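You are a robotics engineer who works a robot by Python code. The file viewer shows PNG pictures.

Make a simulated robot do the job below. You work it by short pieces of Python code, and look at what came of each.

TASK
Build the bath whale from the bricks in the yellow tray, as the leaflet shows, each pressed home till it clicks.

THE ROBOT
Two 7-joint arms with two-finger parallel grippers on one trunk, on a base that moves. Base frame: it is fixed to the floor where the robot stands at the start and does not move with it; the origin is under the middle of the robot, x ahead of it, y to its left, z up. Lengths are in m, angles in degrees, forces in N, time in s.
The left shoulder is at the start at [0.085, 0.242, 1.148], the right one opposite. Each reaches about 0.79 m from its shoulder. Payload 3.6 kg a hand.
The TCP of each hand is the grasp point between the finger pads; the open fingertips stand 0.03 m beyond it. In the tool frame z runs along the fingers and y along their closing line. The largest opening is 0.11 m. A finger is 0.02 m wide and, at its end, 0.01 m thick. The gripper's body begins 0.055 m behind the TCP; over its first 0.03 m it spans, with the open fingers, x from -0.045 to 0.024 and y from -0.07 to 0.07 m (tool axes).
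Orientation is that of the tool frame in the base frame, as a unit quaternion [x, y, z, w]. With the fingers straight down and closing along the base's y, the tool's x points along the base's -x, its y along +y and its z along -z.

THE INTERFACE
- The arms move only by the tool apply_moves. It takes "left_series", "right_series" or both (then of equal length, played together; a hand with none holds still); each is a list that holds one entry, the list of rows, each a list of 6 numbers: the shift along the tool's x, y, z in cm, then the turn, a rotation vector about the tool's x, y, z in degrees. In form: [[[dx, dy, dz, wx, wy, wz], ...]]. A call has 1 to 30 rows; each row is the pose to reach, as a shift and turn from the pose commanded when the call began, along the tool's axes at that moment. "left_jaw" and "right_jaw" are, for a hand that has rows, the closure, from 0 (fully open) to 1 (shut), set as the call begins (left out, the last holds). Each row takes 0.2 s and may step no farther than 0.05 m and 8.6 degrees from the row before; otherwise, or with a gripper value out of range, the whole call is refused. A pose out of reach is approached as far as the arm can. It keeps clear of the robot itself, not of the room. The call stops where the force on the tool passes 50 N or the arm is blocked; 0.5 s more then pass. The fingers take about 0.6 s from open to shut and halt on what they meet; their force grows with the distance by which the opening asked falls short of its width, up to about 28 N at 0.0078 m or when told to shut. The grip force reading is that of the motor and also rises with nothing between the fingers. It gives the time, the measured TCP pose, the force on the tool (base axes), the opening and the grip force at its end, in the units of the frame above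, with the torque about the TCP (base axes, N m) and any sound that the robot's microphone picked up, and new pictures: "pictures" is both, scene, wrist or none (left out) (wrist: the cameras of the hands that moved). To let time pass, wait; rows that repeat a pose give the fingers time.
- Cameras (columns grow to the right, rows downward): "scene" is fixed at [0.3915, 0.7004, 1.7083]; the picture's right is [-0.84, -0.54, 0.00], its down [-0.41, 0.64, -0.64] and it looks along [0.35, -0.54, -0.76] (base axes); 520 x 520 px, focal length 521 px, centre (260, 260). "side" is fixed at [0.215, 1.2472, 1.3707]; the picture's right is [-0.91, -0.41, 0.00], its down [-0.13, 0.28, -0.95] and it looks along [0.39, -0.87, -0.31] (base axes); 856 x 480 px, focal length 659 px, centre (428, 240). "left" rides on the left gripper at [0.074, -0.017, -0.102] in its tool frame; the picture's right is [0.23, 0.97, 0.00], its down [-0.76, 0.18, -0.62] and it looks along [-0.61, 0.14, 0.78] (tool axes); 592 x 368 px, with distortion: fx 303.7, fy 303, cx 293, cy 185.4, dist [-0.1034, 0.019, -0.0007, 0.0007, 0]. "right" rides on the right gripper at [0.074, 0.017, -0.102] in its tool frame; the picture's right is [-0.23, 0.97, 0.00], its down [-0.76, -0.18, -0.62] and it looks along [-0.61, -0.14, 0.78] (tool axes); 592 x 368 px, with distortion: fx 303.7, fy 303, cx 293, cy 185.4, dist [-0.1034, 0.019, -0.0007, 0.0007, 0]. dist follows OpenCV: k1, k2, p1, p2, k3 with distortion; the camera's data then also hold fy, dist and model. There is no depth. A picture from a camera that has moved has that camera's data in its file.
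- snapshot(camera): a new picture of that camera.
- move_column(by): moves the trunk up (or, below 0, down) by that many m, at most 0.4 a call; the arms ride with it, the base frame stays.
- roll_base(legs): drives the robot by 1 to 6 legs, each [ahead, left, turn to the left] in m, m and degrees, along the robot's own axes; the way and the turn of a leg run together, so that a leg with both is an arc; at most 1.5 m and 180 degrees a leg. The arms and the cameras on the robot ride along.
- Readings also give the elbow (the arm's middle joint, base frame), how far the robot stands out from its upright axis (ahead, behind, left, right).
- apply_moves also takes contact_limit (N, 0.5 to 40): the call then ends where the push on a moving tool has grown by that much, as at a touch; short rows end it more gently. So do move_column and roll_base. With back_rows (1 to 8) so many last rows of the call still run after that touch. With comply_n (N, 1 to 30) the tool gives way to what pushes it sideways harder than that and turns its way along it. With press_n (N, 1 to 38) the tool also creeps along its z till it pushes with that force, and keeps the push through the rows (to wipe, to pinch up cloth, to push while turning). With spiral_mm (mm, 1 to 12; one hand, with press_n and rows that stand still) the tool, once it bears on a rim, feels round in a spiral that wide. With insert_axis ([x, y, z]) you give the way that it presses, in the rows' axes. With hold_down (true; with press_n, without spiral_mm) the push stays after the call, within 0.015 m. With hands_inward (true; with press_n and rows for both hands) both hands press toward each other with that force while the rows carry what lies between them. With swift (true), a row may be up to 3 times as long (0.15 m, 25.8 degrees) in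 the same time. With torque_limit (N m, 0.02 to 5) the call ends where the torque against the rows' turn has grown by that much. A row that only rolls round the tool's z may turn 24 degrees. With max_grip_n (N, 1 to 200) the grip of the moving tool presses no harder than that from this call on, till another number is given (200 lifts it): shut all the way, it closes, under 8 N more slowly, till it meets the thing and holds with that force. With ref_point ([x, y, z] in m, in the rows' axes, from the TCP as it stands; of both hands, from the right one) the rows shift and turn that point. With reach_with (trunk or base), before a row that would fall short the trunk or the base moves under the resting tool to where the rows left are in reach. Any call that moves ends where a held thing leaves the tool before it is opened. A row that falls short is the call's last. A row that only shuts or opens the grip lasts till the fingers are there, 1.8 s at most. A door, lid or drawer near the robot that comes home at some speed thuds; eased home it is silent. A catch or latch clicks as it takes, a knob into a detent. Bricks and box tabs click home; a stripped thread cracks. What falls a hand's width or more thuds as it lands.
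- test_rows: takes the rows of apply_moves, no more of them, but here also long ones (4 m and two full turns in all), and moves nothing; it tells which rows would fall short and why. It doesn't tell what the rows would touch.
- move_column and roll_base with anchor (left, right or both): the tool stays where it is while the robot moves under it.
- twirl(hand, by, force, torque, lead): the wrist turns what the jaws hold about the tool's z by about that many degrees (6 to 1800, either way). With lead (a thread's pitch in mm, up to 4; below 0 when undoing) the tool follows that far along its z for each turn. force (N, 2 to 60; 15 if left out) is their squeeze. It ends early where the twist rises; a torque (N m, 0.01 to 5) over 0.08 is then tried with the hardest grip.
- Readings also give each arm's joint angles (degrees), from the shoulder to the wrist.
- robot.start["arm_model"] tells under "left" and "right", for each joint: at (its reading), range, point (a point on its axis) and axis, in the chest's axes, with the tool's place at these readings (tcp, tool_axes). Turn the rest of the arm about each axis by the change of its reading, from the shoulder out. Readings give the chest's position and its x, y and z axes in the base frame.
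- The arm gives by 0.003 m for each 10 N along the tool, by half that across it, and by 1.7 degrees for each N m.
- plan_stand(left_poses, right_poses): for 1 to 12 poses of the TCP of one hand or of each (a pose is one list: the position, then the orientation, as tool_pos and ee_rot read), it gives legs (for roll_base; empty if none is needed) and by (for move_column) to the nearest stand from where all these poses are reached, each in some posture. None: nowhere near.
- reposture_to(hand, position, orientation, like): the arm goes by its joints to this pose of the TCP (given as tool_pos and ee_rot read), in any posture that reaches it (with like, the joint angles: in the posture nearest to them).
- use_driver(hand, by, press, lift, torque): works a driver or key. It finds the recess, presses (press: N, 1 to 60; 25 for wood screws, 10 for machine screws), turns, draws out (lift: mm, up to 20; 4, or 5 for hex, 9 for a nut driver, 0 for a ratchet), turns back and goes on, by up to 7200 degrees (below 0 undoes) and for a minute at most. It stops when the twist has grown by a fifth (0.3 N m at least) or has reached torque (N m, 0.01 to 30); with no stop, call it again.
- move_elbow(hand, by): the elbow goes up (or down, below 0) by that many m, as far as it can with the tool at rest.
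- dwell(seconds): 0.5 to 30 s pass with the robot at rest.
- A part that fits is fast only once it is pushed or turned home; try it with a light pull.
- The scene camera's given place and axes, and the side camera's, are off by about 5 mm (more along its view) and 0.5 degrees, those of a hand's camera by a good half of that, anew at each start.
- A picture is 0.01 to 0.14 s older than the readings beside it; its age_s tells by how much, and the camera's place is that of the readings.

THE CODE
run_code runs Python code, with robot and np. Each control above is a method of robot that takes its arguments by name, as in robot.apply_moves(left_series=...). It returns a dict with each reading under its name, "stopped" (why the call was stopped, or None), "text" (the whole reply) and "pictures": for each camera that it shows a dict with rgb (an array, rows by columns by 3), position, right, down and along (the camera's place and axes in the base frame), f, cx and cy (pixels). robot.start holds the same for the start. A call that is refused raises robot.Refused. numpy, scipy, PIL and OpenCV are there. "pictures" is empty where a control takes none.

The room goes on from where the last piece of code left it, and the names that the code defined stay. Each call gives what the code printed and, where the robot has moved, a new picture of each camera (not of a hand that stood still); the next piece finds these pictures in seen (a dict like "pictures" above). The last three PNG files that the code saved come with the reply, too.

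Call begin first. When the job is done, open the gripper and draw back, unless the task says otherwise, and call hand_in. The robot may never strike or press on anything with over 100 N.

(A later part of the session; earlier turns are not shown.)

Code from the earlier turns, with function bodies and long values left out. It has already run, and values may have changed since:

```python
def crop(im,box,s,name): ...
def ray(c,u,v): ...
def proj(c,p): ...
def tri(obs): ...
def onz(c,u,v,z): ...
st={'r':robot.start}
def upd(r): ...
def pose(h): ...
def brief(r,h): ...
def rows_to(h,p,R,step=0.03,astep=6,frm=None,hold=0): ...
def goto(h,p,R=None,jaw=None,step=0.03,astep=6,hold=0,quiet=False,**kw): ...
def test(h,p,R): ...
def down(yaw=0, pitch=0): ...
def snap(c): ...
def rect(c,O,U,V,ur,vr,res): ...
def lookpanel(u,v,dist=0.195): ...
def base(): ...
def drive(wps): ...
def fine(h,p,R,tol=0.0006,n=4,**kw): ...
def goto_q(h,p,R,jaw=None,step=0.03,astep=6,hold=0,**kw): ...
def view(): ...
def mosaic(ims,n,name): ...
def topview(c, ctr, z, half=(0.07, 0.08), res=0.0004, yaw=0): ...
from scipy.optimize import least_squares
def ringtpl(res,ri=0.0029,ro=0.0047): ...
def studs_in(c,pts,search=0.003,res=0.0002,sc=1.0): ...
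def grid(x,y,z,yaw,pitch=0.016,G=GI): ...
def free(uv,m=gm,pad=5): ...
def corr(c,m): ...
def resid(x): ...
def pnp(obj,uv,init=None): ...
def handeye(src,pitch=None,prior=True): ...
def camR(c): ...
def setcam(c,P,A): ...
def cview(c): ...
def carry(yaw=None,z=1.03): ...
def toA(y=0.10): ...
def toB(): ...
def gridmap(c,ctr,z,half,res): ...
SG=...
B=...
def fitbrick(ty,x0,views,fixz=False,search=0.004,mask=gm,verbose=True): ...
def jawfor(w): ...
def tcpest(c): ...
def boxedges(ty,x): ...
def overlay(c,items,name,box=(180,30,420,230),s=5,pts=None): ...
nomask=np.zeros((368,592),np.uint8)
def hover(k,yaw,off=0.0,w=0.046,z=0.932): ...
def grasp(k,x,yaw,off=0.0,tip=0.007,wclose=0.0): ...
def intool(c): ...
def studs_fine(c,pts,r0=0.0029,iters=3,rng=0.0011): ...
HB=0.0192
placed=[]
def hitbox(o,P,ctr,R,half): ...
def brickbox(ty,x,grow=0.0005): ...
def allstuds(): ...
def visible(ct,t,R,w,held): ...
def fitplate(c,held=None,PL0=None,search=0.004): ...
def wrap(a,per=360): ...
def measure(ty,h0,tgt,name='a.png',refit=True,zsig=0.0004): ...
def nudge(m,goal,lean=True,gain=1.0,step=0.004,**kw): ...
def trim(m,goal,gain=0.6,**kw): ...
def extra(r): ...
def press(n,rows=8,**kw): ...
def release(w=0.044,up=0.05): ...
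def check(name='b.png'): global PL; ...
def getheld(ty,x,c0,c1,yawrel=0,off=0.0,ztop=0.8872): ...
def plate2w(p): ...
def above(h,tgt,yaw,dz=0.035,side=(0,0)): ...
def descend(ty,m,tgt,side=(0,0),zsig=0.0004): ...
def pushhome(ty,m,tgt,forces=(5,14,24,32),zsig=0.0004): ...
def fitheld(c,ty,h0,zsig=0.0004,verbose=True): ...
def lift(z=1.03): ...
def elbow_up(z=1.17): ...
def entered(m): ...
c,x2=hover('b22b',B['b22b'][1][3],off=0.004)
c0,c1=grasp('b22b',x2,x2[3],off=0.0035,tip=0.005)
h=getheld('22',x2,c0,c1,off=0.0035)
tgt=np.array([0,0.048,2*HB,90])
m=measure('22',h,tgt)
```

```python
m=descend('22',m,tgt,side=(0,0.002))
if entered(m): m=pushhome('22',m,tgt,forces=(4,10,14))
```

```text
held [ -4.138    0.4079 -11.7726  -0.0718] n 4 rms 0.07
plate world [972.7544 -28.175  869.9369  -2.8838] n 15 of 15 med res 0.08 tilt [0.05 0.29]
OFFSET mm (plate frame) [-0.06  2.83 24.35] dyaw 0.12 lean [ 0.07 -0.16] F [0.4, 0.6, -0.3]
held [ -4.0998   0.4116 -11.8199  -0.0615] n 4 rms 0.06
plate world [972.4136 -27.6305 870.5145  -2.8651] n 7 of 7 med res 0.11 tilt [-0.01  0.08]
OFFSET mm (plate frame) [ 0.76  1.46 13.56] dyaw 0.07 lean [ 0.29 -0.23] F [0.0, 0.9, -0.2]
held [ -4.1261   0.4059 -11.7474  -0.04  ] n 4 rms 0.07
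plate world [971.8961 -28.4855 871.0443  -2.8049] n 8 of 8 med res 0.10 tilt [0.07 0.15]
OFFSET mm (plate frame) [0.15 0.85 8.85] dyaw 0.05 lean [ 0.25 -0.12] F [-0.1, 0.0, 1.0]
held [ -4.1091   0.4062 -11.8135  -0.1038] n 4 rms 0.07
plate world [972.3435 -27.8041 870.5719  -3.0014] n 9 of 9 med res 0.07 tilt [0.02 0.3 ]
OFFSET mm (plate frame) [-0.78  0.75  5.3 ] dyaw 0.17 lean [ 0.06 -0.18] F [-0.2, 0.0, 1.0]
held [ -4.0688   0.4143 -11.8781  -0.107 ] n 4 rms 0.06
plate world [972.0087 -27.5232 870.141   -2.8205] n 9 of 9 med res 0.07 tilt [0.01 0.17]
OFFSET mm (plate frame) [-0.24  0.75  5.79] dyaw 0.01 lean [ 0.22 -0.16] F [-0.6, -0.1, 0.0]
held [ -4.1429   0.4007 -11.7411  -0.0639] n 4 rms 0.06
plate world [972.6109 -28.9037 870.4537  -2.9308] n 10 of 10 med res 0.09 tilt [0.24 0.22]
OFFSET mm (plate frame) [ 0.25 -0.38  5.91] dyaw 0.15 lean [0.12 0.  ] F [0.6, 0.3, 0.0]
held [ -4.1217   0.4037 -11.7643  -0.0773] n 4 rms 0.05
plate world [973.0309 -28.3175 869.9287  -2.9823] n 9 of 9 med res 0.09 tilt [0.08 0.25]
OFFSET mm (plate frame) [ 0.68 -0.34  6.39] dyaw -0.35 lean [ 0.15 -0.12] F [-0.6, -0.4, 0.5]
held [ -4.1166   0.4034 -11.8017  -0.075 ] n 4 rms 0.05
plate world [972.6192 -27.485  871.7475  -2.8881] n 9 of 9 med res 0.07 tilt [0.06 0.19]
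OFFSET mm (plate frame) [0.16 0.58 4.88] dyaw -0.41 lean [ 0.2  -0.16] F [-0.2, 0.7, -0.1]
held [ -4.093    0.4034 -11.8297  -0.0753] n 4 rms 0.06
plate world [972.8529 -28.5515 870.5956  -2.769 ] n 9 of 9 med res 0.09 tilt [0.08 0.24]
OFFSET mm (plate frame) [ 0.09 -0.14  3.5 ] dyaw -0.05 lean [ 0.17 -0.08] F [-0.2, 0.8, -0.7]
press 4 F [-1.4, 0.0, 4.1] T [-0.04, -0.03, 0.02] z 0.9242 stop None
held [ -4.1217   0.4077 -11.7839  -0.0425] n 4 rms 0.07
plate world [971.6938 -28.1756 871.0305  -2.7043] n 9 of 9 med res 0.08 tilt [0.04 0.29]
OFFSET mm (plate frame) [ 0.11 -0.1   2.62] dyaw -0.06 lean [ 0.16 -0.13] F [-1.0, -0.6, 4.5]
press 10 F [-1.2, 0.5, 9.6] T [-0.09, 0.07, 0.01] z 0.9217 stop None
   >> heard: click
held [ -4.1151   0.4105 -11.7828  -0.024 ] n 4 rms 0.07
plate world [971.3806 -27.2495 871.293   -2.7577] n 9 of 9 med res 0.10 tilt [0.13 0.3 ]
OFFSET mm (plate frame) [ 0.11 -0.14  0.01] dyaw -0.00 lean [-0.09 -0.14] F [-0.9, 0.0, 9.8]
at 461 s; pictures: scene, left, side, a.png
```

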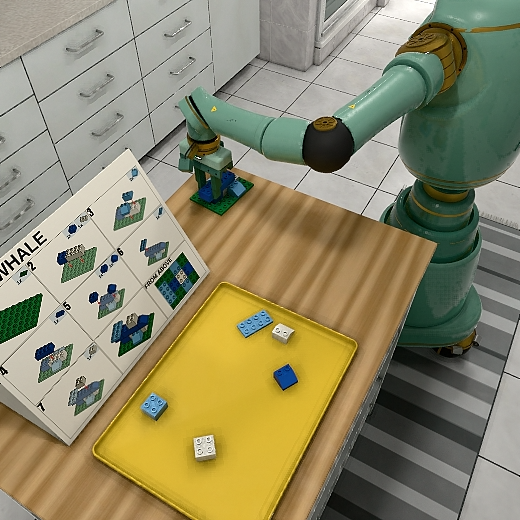

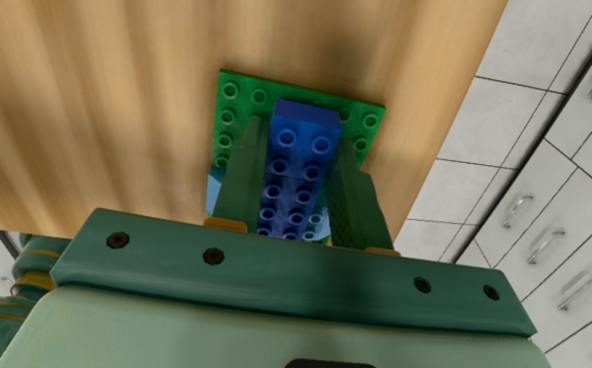

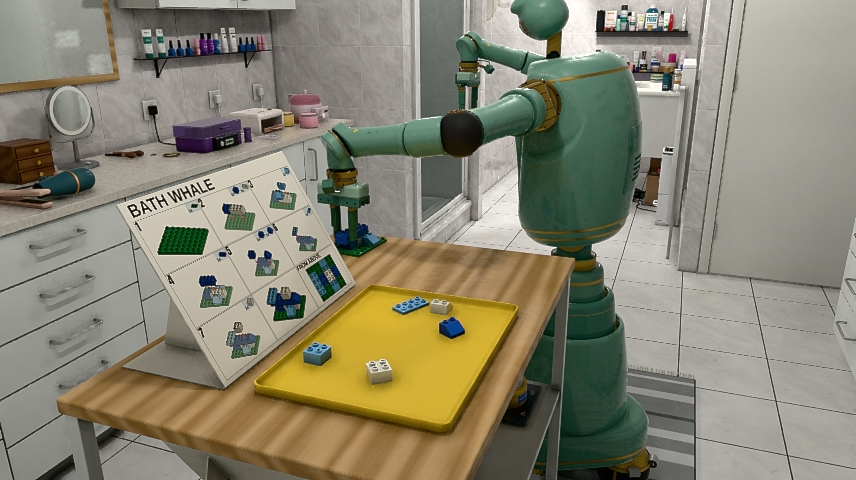

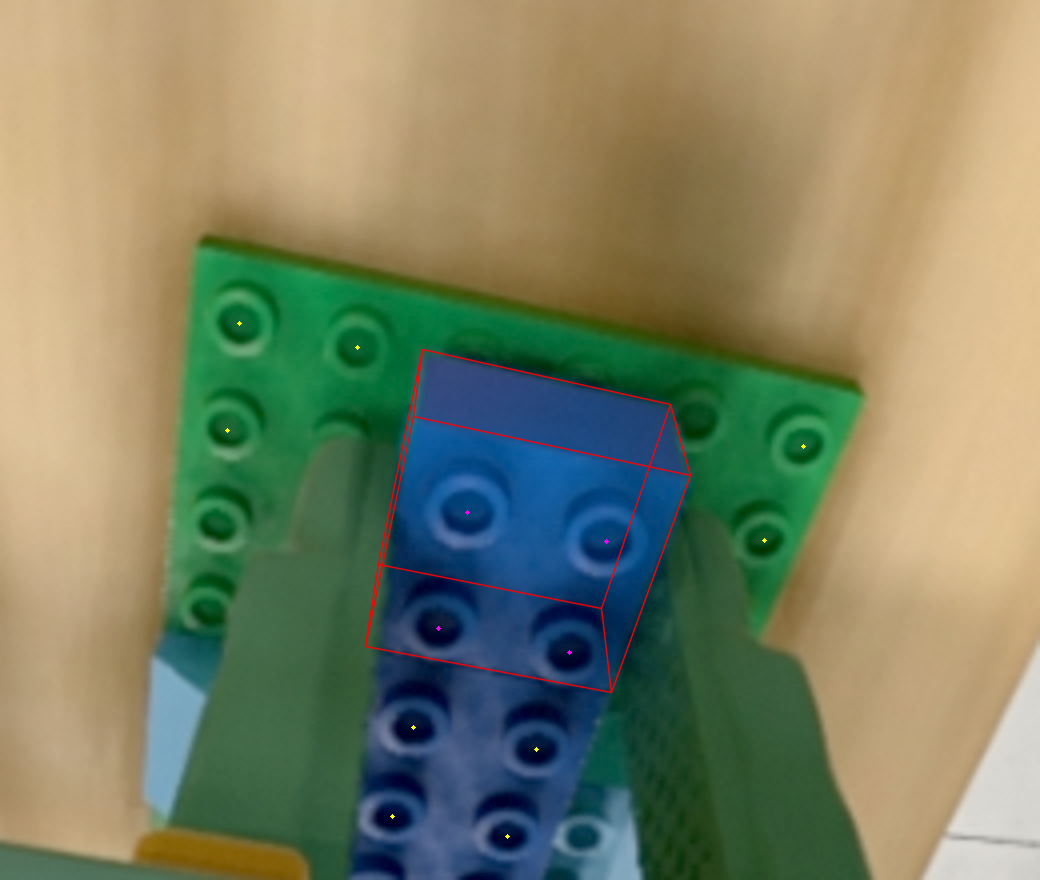

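```python
release();placed.append(('22',tgt.copy()));f=check()
lift();carry(-90);elbow_up();toA(0.08)
goto('left',np.array([0.59,0.32,1.0]),down(-150))
print(test('left',np.array([0.594,0.312,0.9]),down(155.7)))
c,x2=hover('bs',B['bs'][1][3],off=-0.0035);print(st['r']['left_elbow'])
```

```text
press 2 F [-0.6, -0.5, 3.4] T [-0.03, -0.02, -0.05] z 0.9218 stop None
open 0.0432 [-0.3, 0.4, -0.4]
plate world [971.6112 -27.8052 869.728   -2.6822] n 23 of 23 med res 0.12 tilt [0.13 0.22]
res of brick studs [0.04 0.05 0.17 0.09 0.04 0.12 0.22 0.23 0.17 0.14 0.21 0.14 0.34 0.12]
base [ 0.1039 -0.5332  0.    ] stopped None
base [ 0.1226  0.0896 -1.3   ] stopped None
t 479.0 stop None pos [0.5932 0.3218 1.0039] F [0.3, -0.4, -0.3] T [0.0, -0.02, 0.01] w 0.0432 gf 0.1 J [84.4, 47.3, -66.4, 105.0, 132.9, -133.2, -44.7]
   err mm 5.4 deg 0.27
every row is in reach
[  0.591    0.3137   0.8877 154.6925] n [2] rms 0.07
tcp [0.595  0.3121 0.9322] brick in tool [-0.0043  0.0001  0.0445] J [64.1, 41.0, -51.3, 104.2, 121.7, -139.9, -98.3] w 0.0455
[0.425, 0.511, 1.0281]
at 484 s; pictures: scene, right, left, side, b.png, a.png
```

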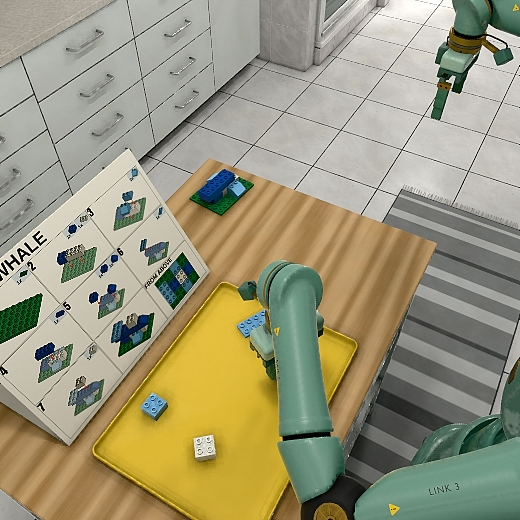

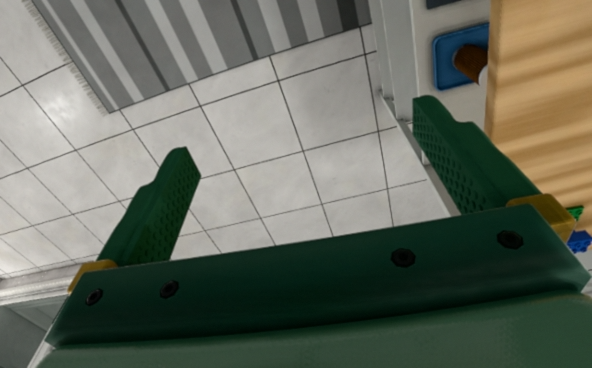

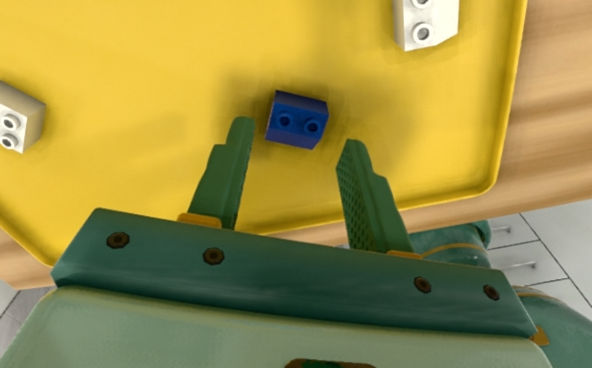

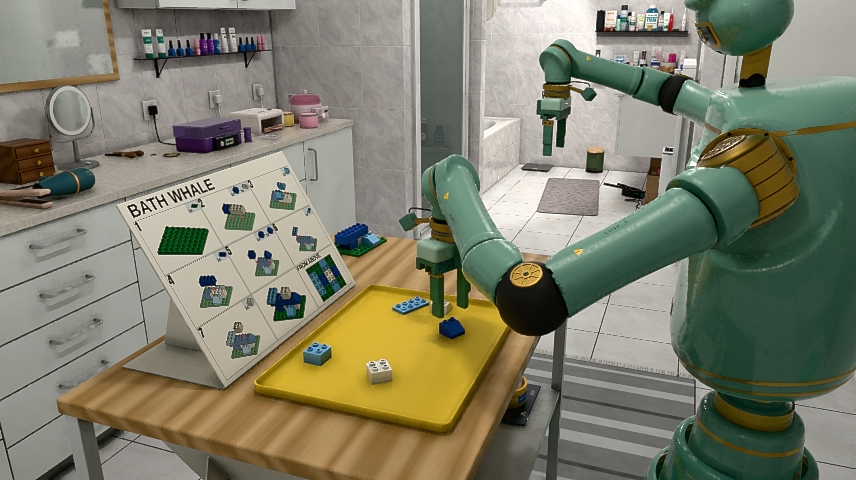

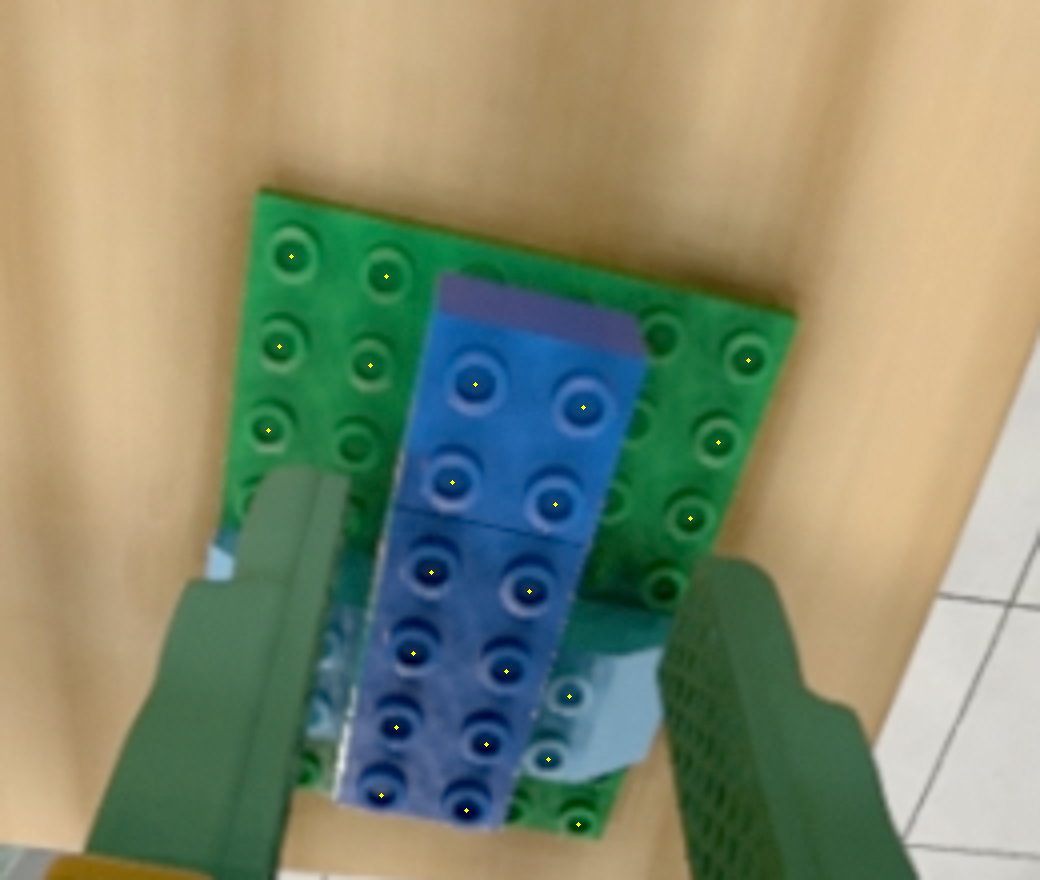

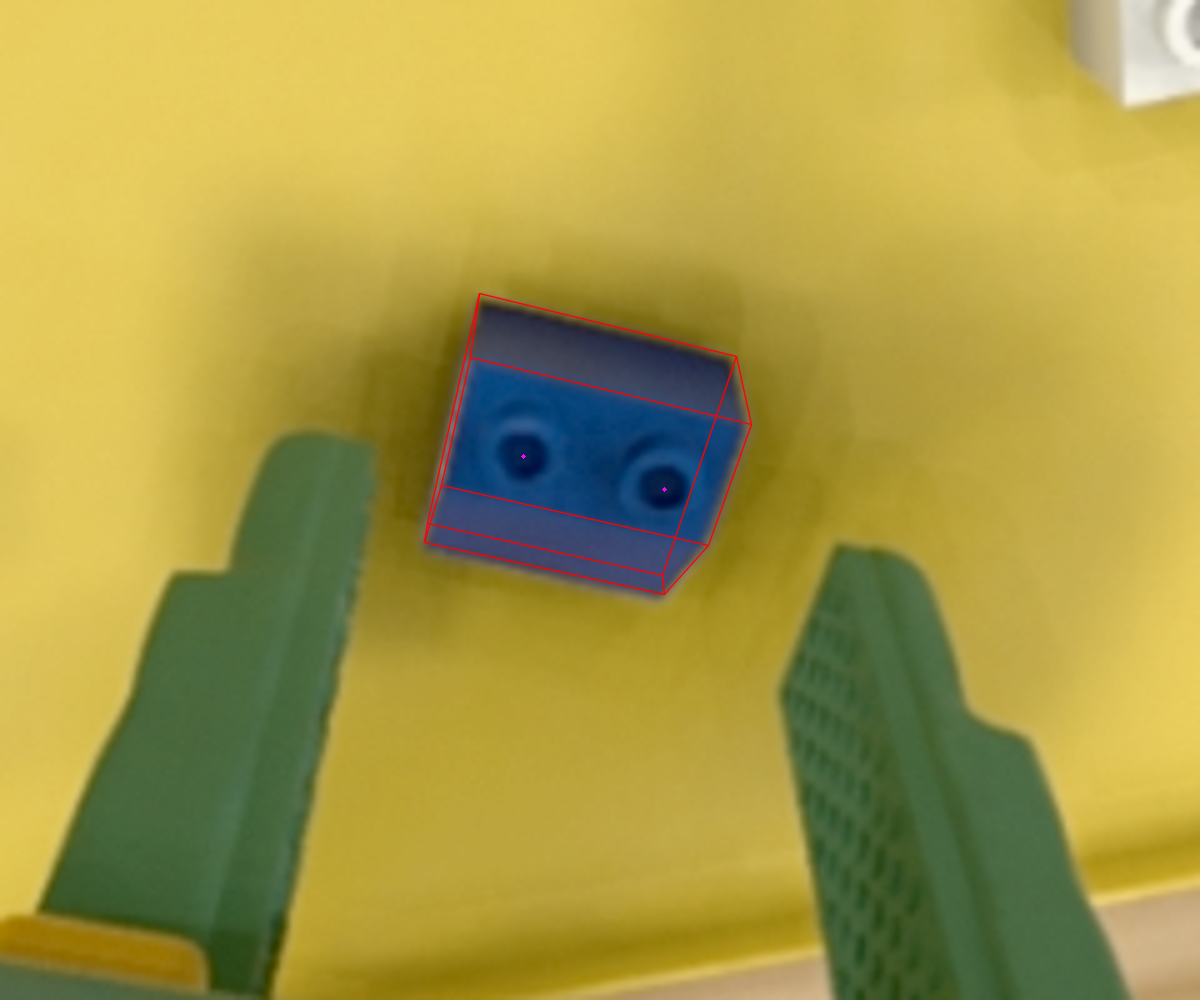

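```python
elbow_up(1.11)
c,x2=hover('bs',B['bs'][1][3],off=-0.003)
c0,c1=grasp('bs',x2,x2[3],off=-0.003,tip=0.0055);h=getheld('sl',x2,c0,c1,off=-0.003)
lift();carry(-90);elbow_up();toB()
tgt=np.array([0,-0.048,2*HB,-90]);above(h,tgt,-90,dz=0.033,side=(0,-0.002))
m=measure('sl',h,tgt);print(st['r']['left_elbow'],st['r']['left_joint angles'])
```

```text
elbow [0.4354, 0.5381, 1.1117] [86.2, 48.0, -81.8, 104.2, 117.8, -110.7, -111.3] None
[  0.5891   0.3133   0.8877 154.1248] n [2] rms 0.07
tcp [0.5945 0.3119 0.9317] brick in tool [-0.0056  0.0009  0.0439] J [85.8, 47.9, -81.5, 103.9, 117.5, -110.8, -111.5] w 0.0455
t 494.9 stop None pos [0.5913 0.312  0.8995] F [0.8, 0.3, 0.9] T [0.01, 0.01, 0.0] w 0.0316 gf 8.3 J [81.2, 47.6, -81.3, 103.3, 112.4, -107.6, -115.4]
t 495.7 stop None pos [0.5903 0.3114 0.8994] F [0.6, 0.2, 3.0] T [0.01, -0.04, -0.02] w 0.0304 gf 26.8 J [81.1, 47.8, -81.3, 103.8, 111.9, -107.4, -115.3]
t 498.1 stop None pos [0.5916 0.3136 0.9556] F [-1.2, -0.5, -0.7] T [0.0, -0.02, -0.01] w 0.0304 gf 26.9 J [88.8, 48.5, -81.2, 105.1, 121.9, -114.0, -111.1]
held [  2.2604   0.4346 -11.6747   0.1509] n 2 rms 0.05
base [ 0.1014 -0.5136 -0.4   ] stopped None
base [ 0.5643 -0.5153 -0.1   ] stopped None
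held [  2.3131   0.4174 -11.6363  -0.0738] n 2 rms 0.01
plate world [971.8296 -27.3233 870.8528  -2.7068] n 14 of 14 med res 0.11 tilt [0.15 0.25]
OFFSET mm (plate frame) [-3.83  1.25 33.5 ] dyaw -0.13 lean [-0.36  0.13] F [1.1, -0.4, -0.1]
[0.6969, 0.0354, 1.1688] [104.5, 85.3, -100.5, 113.1, 119.8, -102.1, -33.3]
at 518 s; pictures: scene, right, left, side, b.png, a.png
```

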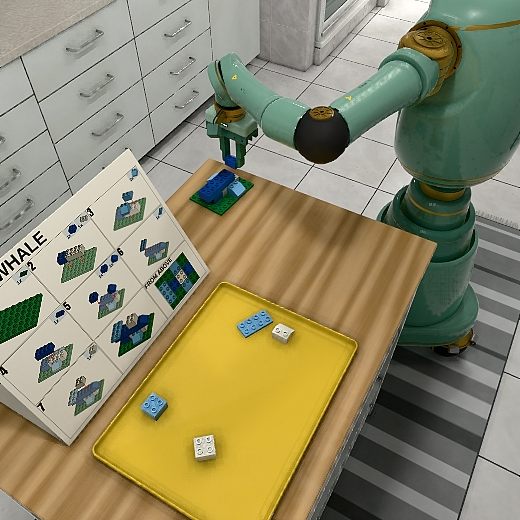

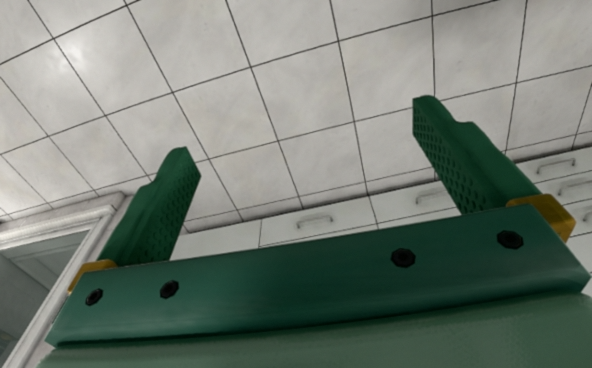

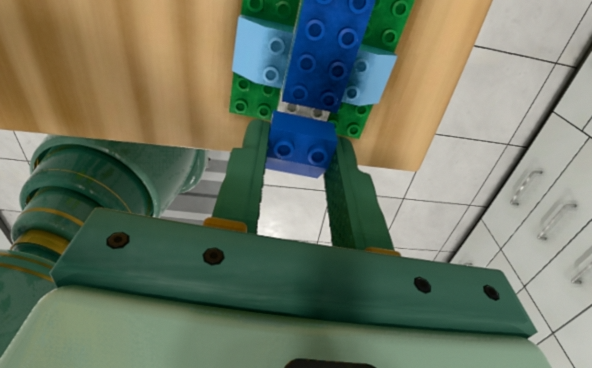

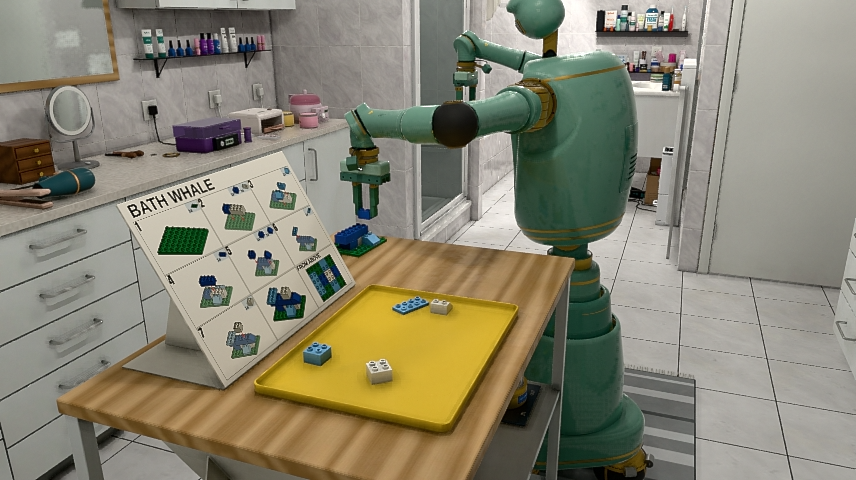

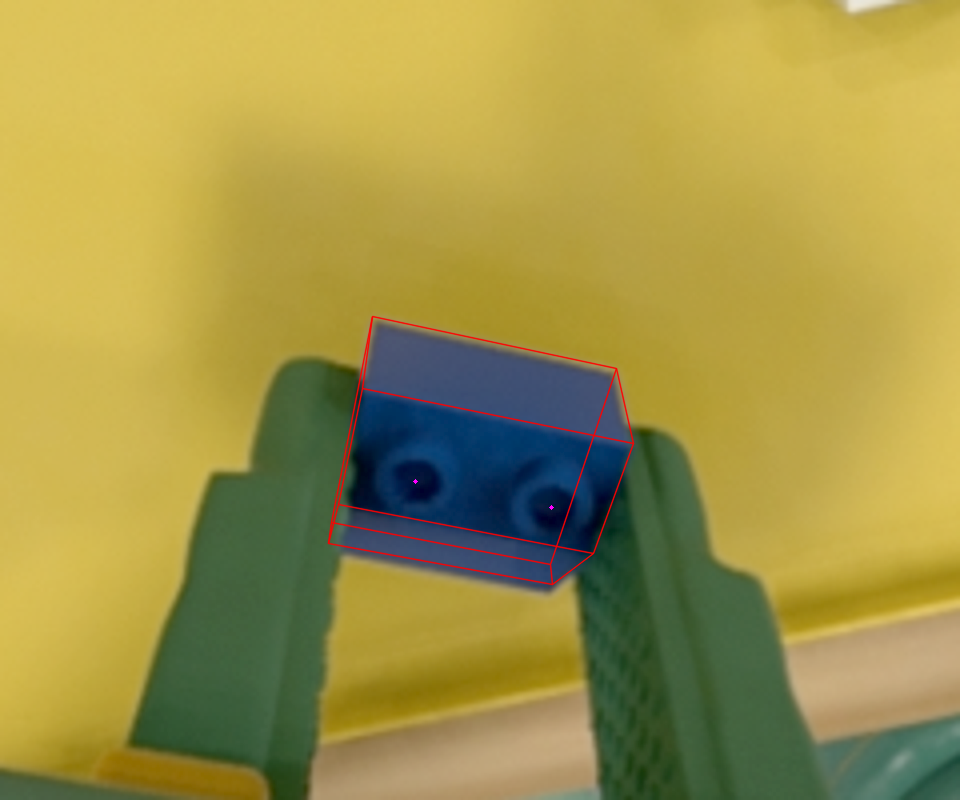

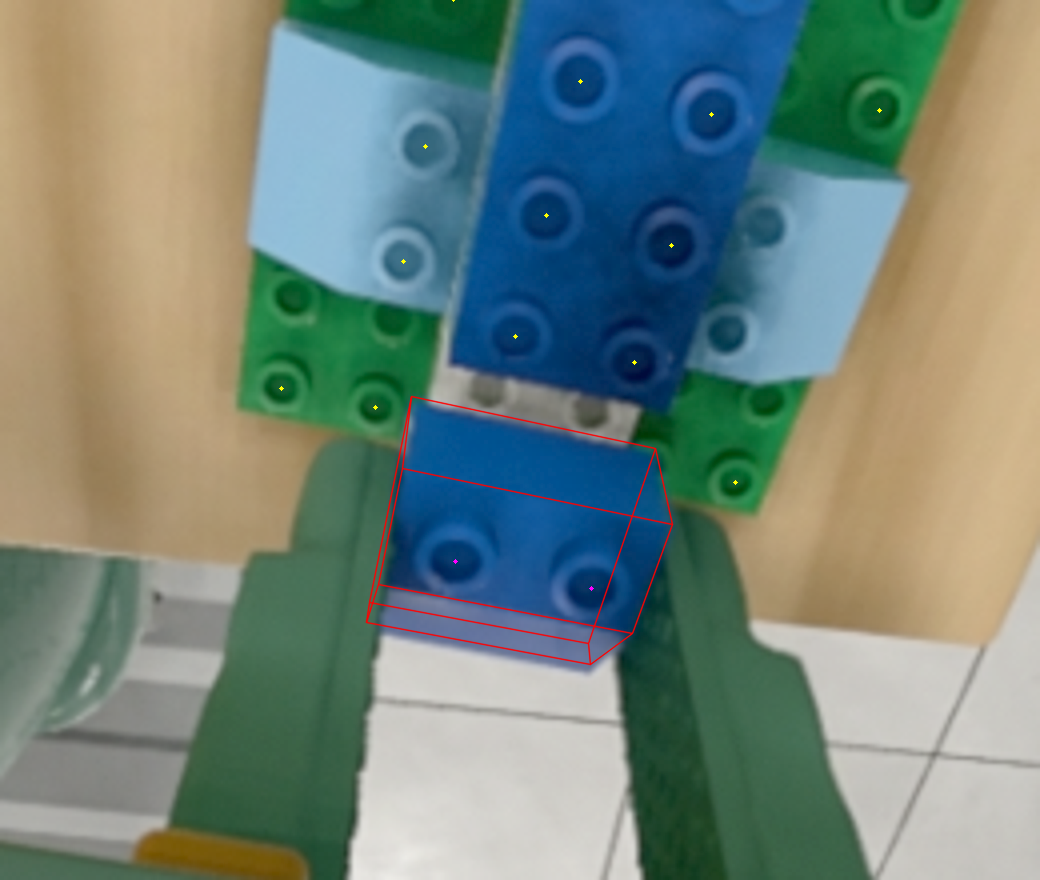

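```python
m=descend('sl',m,tgt,side=(0,-0.002))
if entered(m): m=pushhome('sl',m,tgt,forces=(4,10,14))
```

```text
held [  2.2613   0.4084 -11.5699  -0.0548] n 2 rms 0.01
plate world [971.9597 -27.5149 871.132   -2.7692] n 11 of 12 med res 0.10 tilt [0.18 0.21]
OFFSET mm (plate frame) [ 0.23 -2.74 23.1 ] dyaw -0.09 lean [0.08 0.36] F [0.6, 0.4, 0.4]
held [  2.2989   0.4113 -11.6368  -0.0603] n 2 rms 0.01
plate world [971.3856 -27.1139 870.6293  -2.7383] n 10 of 10 med res 0.09 tilt [0.21 0.22]
OFFSET mm (plate frame) [-0.87 -2.04 14.11] dyaw -0.10 lean [0.05 0.36] F [0.5, -0.3, -0.3]
held [  2.2804   0.4181 -11.6046  -0.0516] n 2 rms 0.01
plate world [972.3526 -27.7979 871.4182  -2.7488] n 12 of 12 med res 0.07 tilt [0.09 0.25]
OFFSET mm (plate frame) [-0.83 -1.41  6.39] dyaw 0.44 lean [0.07 0.32] F [1.4, 0.2, -0.6]
held [  2.2893   0.4312 -11.6439  -0.0475] n 2 rms 0.03
plate world [972.0924 -27.2505 870.9563  -2.6925] n 12 of 12 med res 0.08 tilt [0.19 0.23]
OFFSET mm (plate frame) [-0.44 -1.38  5.92] dyaw -0.07 lean [0.12 0.36] F [0.2, -0.3, -0.2]
held [  2.3131   0.4235 -11.66    -0.0441] n 2 rms 0.02
plate world [971.9542 -27.0487 870.5893  -2.7506] n 12 of 12 med res 0.05 tilt [0.2  0.19]
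OFFSET mm (plate frame) [ 0.76 -0.84  5.33] dyaw -0.10 lean [0.13 0.34] F [-0.4, -0.4, 0.5]
held [  2.2775   0.4166 -11.6055  -0.0583] n 2 rms 0.01
plate world [972.1231 -26.8076 870.128   -2.6725] n 12 of 12 med res 0.07 tilt [0.24 0.14]
OFFSET mm (plate frame) [0.54 0.05 7.02] dyaw -0.12 lean [0.14 0.36] F [0.5, 0.1, 0.8]
held [  2.3007   0.4255 -11.6597  -0.0394] n 2 rms 0.03
plate world [972.4429 -27.139  869.9267  -2.8689] n 12 of 12 med res 0.09 tilt [0.21 0.27]
OFFSET mm (plate frame) [-0.27 -0.03  6.25] dyaw 0.09 lean [0.05 0.39] F [0.1, 0.0, 0.8]
held [  2.293    0.4236 -11.6362  -0.0401] n 2 rms 0.02
plate world [972.563  -27.1278 869.929   -2.9072] n 12 of 12 med res 0.10 tilt [0.18 0.19]
OFFSET mm (plate frame) [ 0.16 -0.03  5.75] dyaw 0.04 lean [0.13 0.36] F [0.9, 0.8, 0.0]
held [  2.2739   0.4292 -11.6113  -0.044 ] n 2 rms 0.02
plate world [972.0598 -26.4152 870.6517  -2.9655] n 12 of 12 med res 0.10 tilt [0.22 0.2 ]
OFFSET mm (plate frame) [-0.23 -0.46  4.85] dyaw 0.17 lean [0.11 0.41] F [-0.5, 0.4, 0.3]
held [  2.2903   0.4232 -11.6355  -0.0338] n 2 rms 0.02
plate world [972.1505 -25.874  870.632   -2.8991] n 12 of 12 med res 0.11 tilt [0.17 0.25]
OFFSET mm (plate frame) [ 0.11 -0.18  3.34] dyaw 0.15 lean [0.14 0.31] F [-1.0, 0.0, -0.3]
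press 4 F [0.8, -1.2, 3.0] T [0.02, 0.0, 0.01] z 0.9236 stop None
held [  2.305    0.4294 -11.6388  -0.0563] n 2 rms 0.03
plate world [971.8432 -26.6719 871.7414  -3.0197] n 12 of 12 med res 0.12 tilt [0.1  0.31]
OFFSET mm (plate frame) [ 0.13 -0.18  1.85] dyaw 0.20 lean [0.05 0.38] F [-0.6, -0.5, 2.9]
press 10 F [-0.9, -0.2, 11.1] T [0.05, 0.01, -0.01] z 0.9208 stop None
   >> heard: click
held [  2.2229   0.424  -11.5239   0.0055] n 2 rms 0.01
plate world [971.8189 -27.5103 870.3212  -2.9819] n 12 of 12 med res 0.10 tilt [0.08 0.23]
OFFSET mm (plate frame) [ 0.19 -0.11  0.02] dyaw 0.35 lean [-0.13  0.34] F [-1.3, -0.5, 10.1]
at 534 s; pictures: scene, left, side, a.png
```

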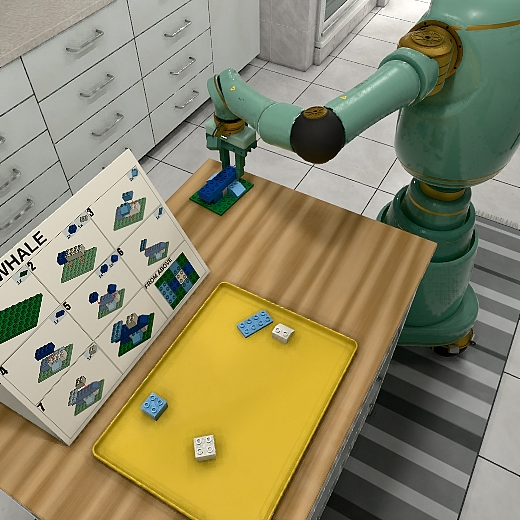

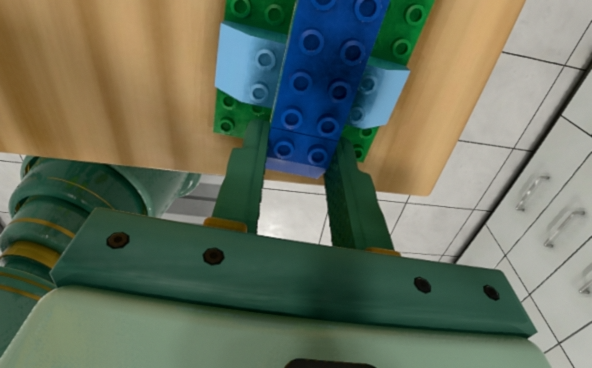

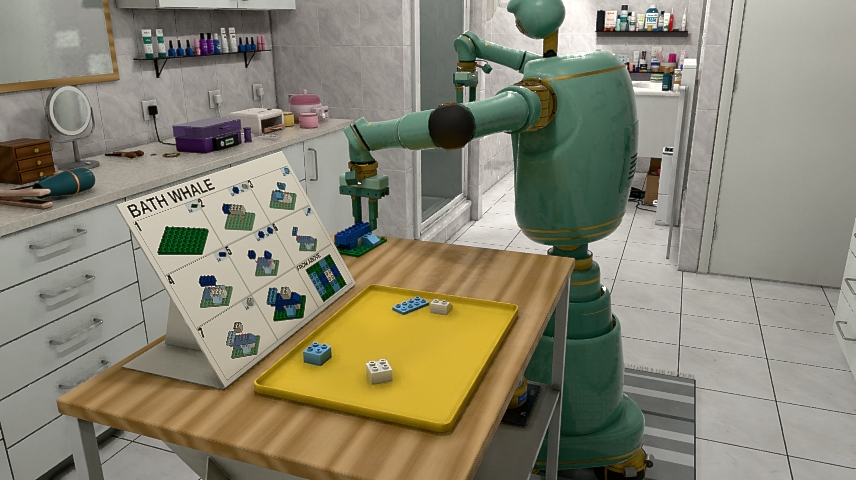

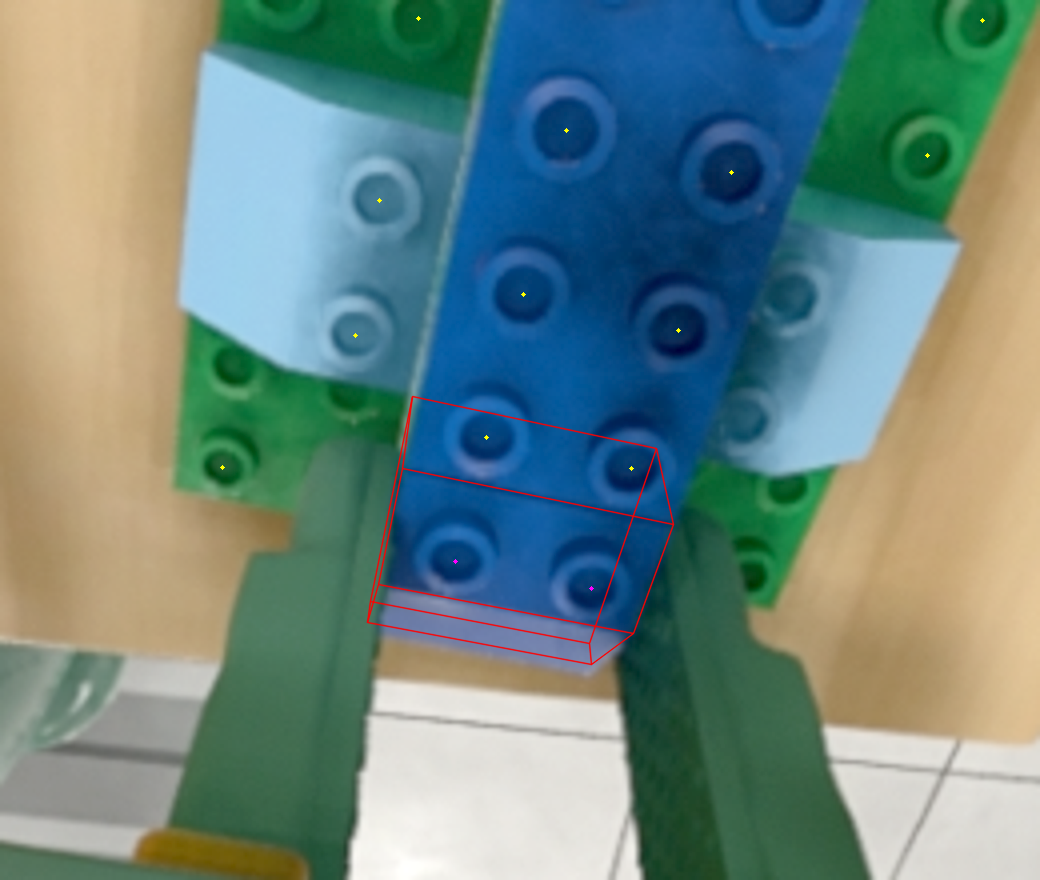

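```python
release();placed.append(('sl',tgt.copy()));f=check()
lift();carry(-20);elbow_up();toA(0.0)
pv=[]
for p,yaw in [((0.68,0.245,0.96),-21),((0.70,0.22,0.96),-100)]:
    goto_q('left',np.array(p),down(yaw),hold=1,jaw=0);pv.append(cview(view()));print(pv[-1]['J'],st['r']['left_elbow'])
xp=fitbrick('pl',B['pl'][1],pv)
mosaic([gridmap(c,(0.69,0.235),0.866,(0.07,0.07),0.00022) for c in pv],2,'a.png')
overlay(pv[0],[('pl',xp)],'c.png',box=(150,30,420,230),s=4);
```

```text
press 2 F [1.2, 0.5, 4.0] T [0.02, -0.03, -0.01] z 0.9209 stop None
open 0.0432 [0.0, -0.1, 0.1]
plate world [974.2299 -27.2923 871.2937  -2.3541] n 16 of 16 med res 0.09 tilt [0.1  0.21]
res of brick studs [0.23 0.04 0.1  0.2  0.13 0.05 0.06 0.11 0.04 0.16 0.09 0.1 ]
base [ 0.0829 -0.5291 -0.5   ] stopped None
base [0.1031 0.0002 0.7   ] stopped None
[98.4, 34.0, -94.7, 71.1, 124.0, -103.4, 47.9] [0.4526, 0.3917, 1.1648]
[90.6, 26.5, -80.8, 61.8, 118.1, -112.7, -29.0] [0.4724, 0.3577, 1.1317]
[ 0.6986  0.2455  0.877  67.1903] n [7, 8] rms 0.70
at 559 s; pictures: scene, right, left, side, b.png, a.png, c.png
```

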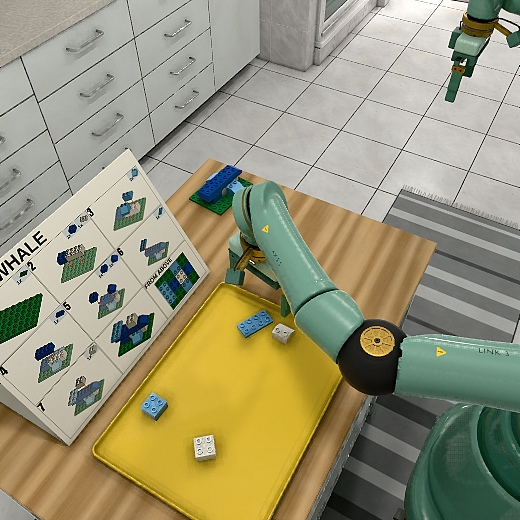

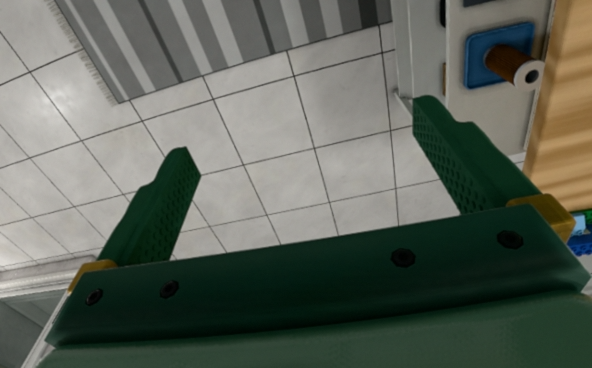

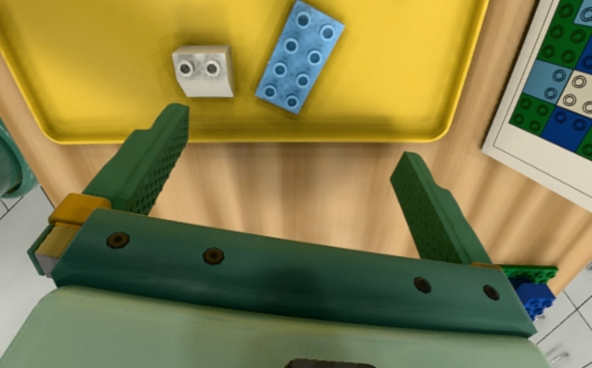

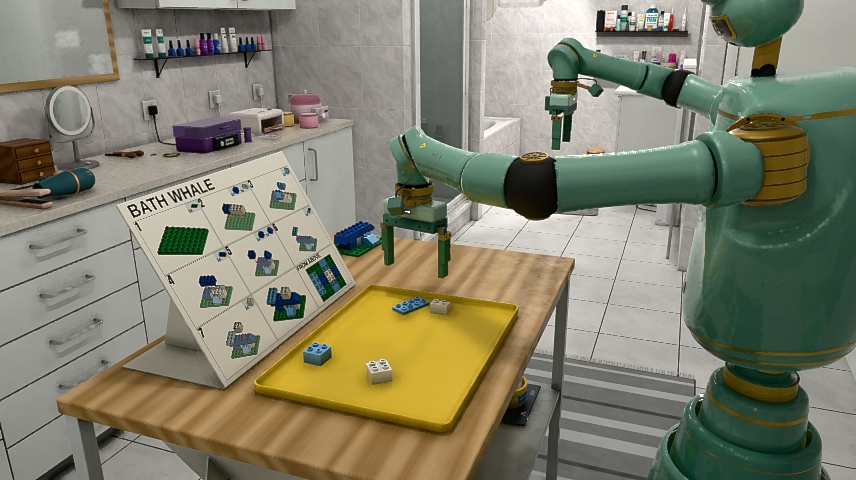

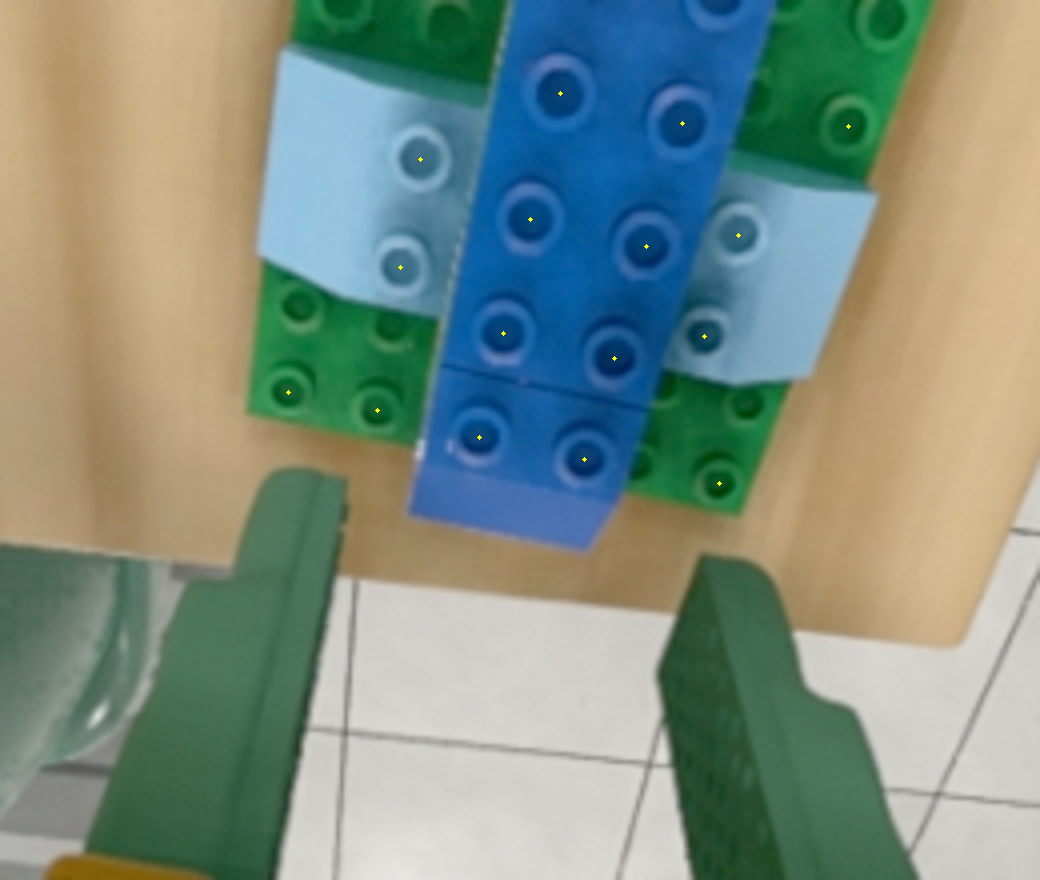

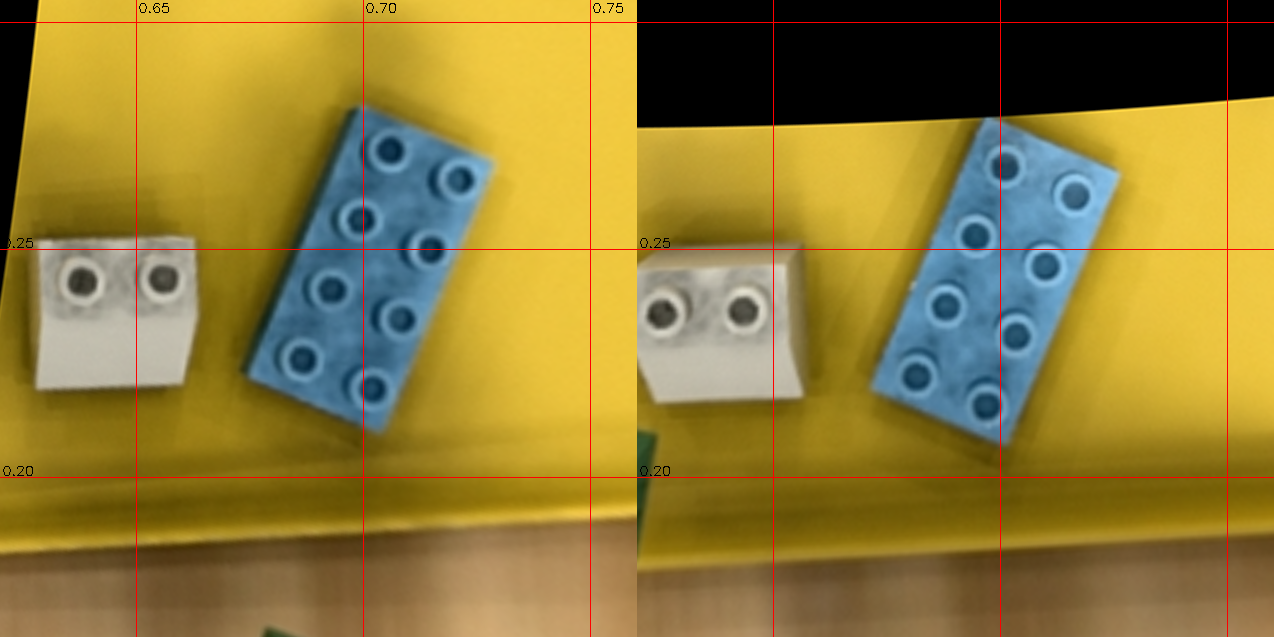

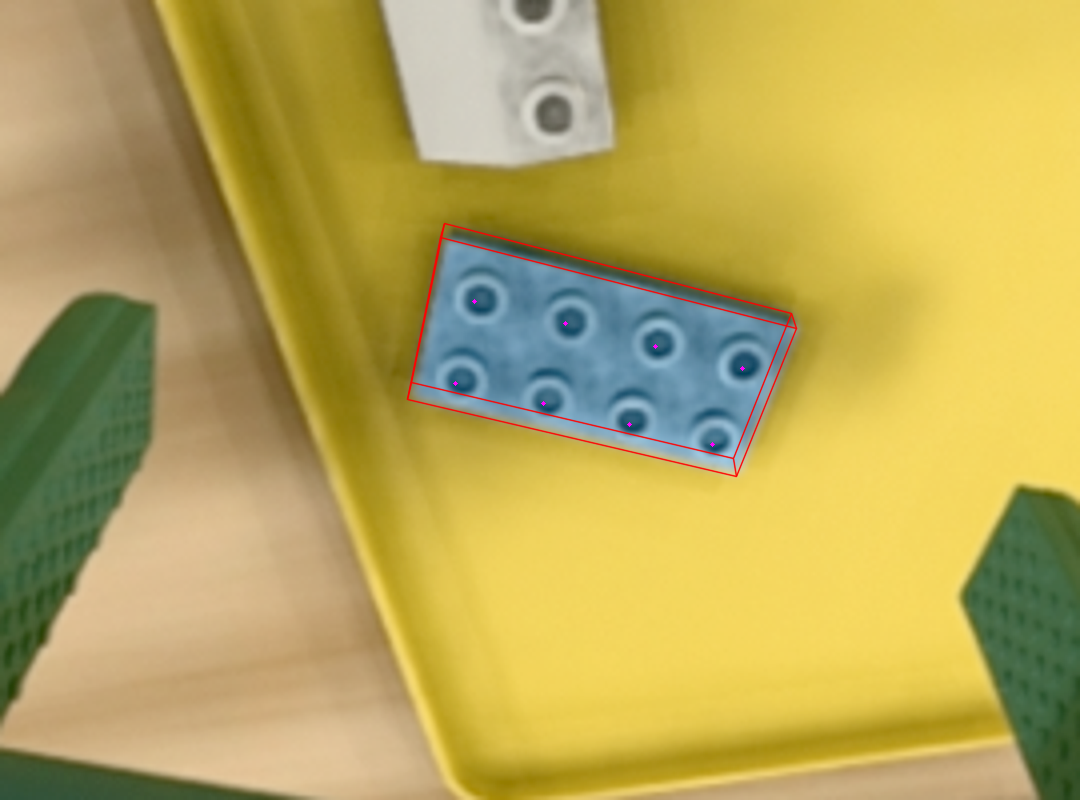

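```python
def finefit(c,ty,x0):
    x=fitbrick(ty,x0,[c],mask=nomask,verbose=False,fixz=True)
    for it in range(2):
        o=studs_fine(c,grid(*x,G=SG[ty]));ok=np.isfinite(o[:,0])&(o[:,3]<0.0003)
        s=least_squares(lambda x:(proj(c,grid(*x,G=SG[ty]))-o[:,:2])[ok].ravel(),x,x_scale=[1e-3,1e-3,1e-3,1]);x=s.x
    print(ty,x*[1000,1000,1000,1],ok.sum(),'rms %.2f'%np.sqrt(np.mean(s.fun**2)));return x
for c in pv:
    finefit(c,'pl',[0.6986,0.2455,0.8747,67.2]);finefit(c,'sl',B['ws'][1])
B['pl']=('pl',np.array([0.6980,0.2455,0.8747,67.2]))
goto_q('left',np.array([0.70,0.25,0.96]),down(-112.8))
c,x2=hover('pl',67.2-180,off=0.006,z=0.92)
x2=finefit(c,'pl',x2)
```

```text
pl [699.8346 246.0905 873.7817  67.2528] 8 rms 0.05
sl [642.405  236.701  887.4108 -87.6459] 2 rms 0.00
pl [698.7344 244.5002 874.5081  67.1542] 8 rms 0.05
sl [641.3239 235.1167 887.6934 -87.8669] 2 rms 0.00
[ 0.699   0.2455  0.8747 67.1133] n [8] rms 0.07
tcp [0.6985 0.2492 0.9201] brick in tool [-0.0034  0.0019  0.0454] J [85.6, 29.1, -79.1, 61.2, 112.7, -108.3, -47.3] w 0.0455
pl [699.0003 245.5949 874.7115  67.1057] 8 rms 0.08
at 563 s; pictures: scene, left, side, a.png
```

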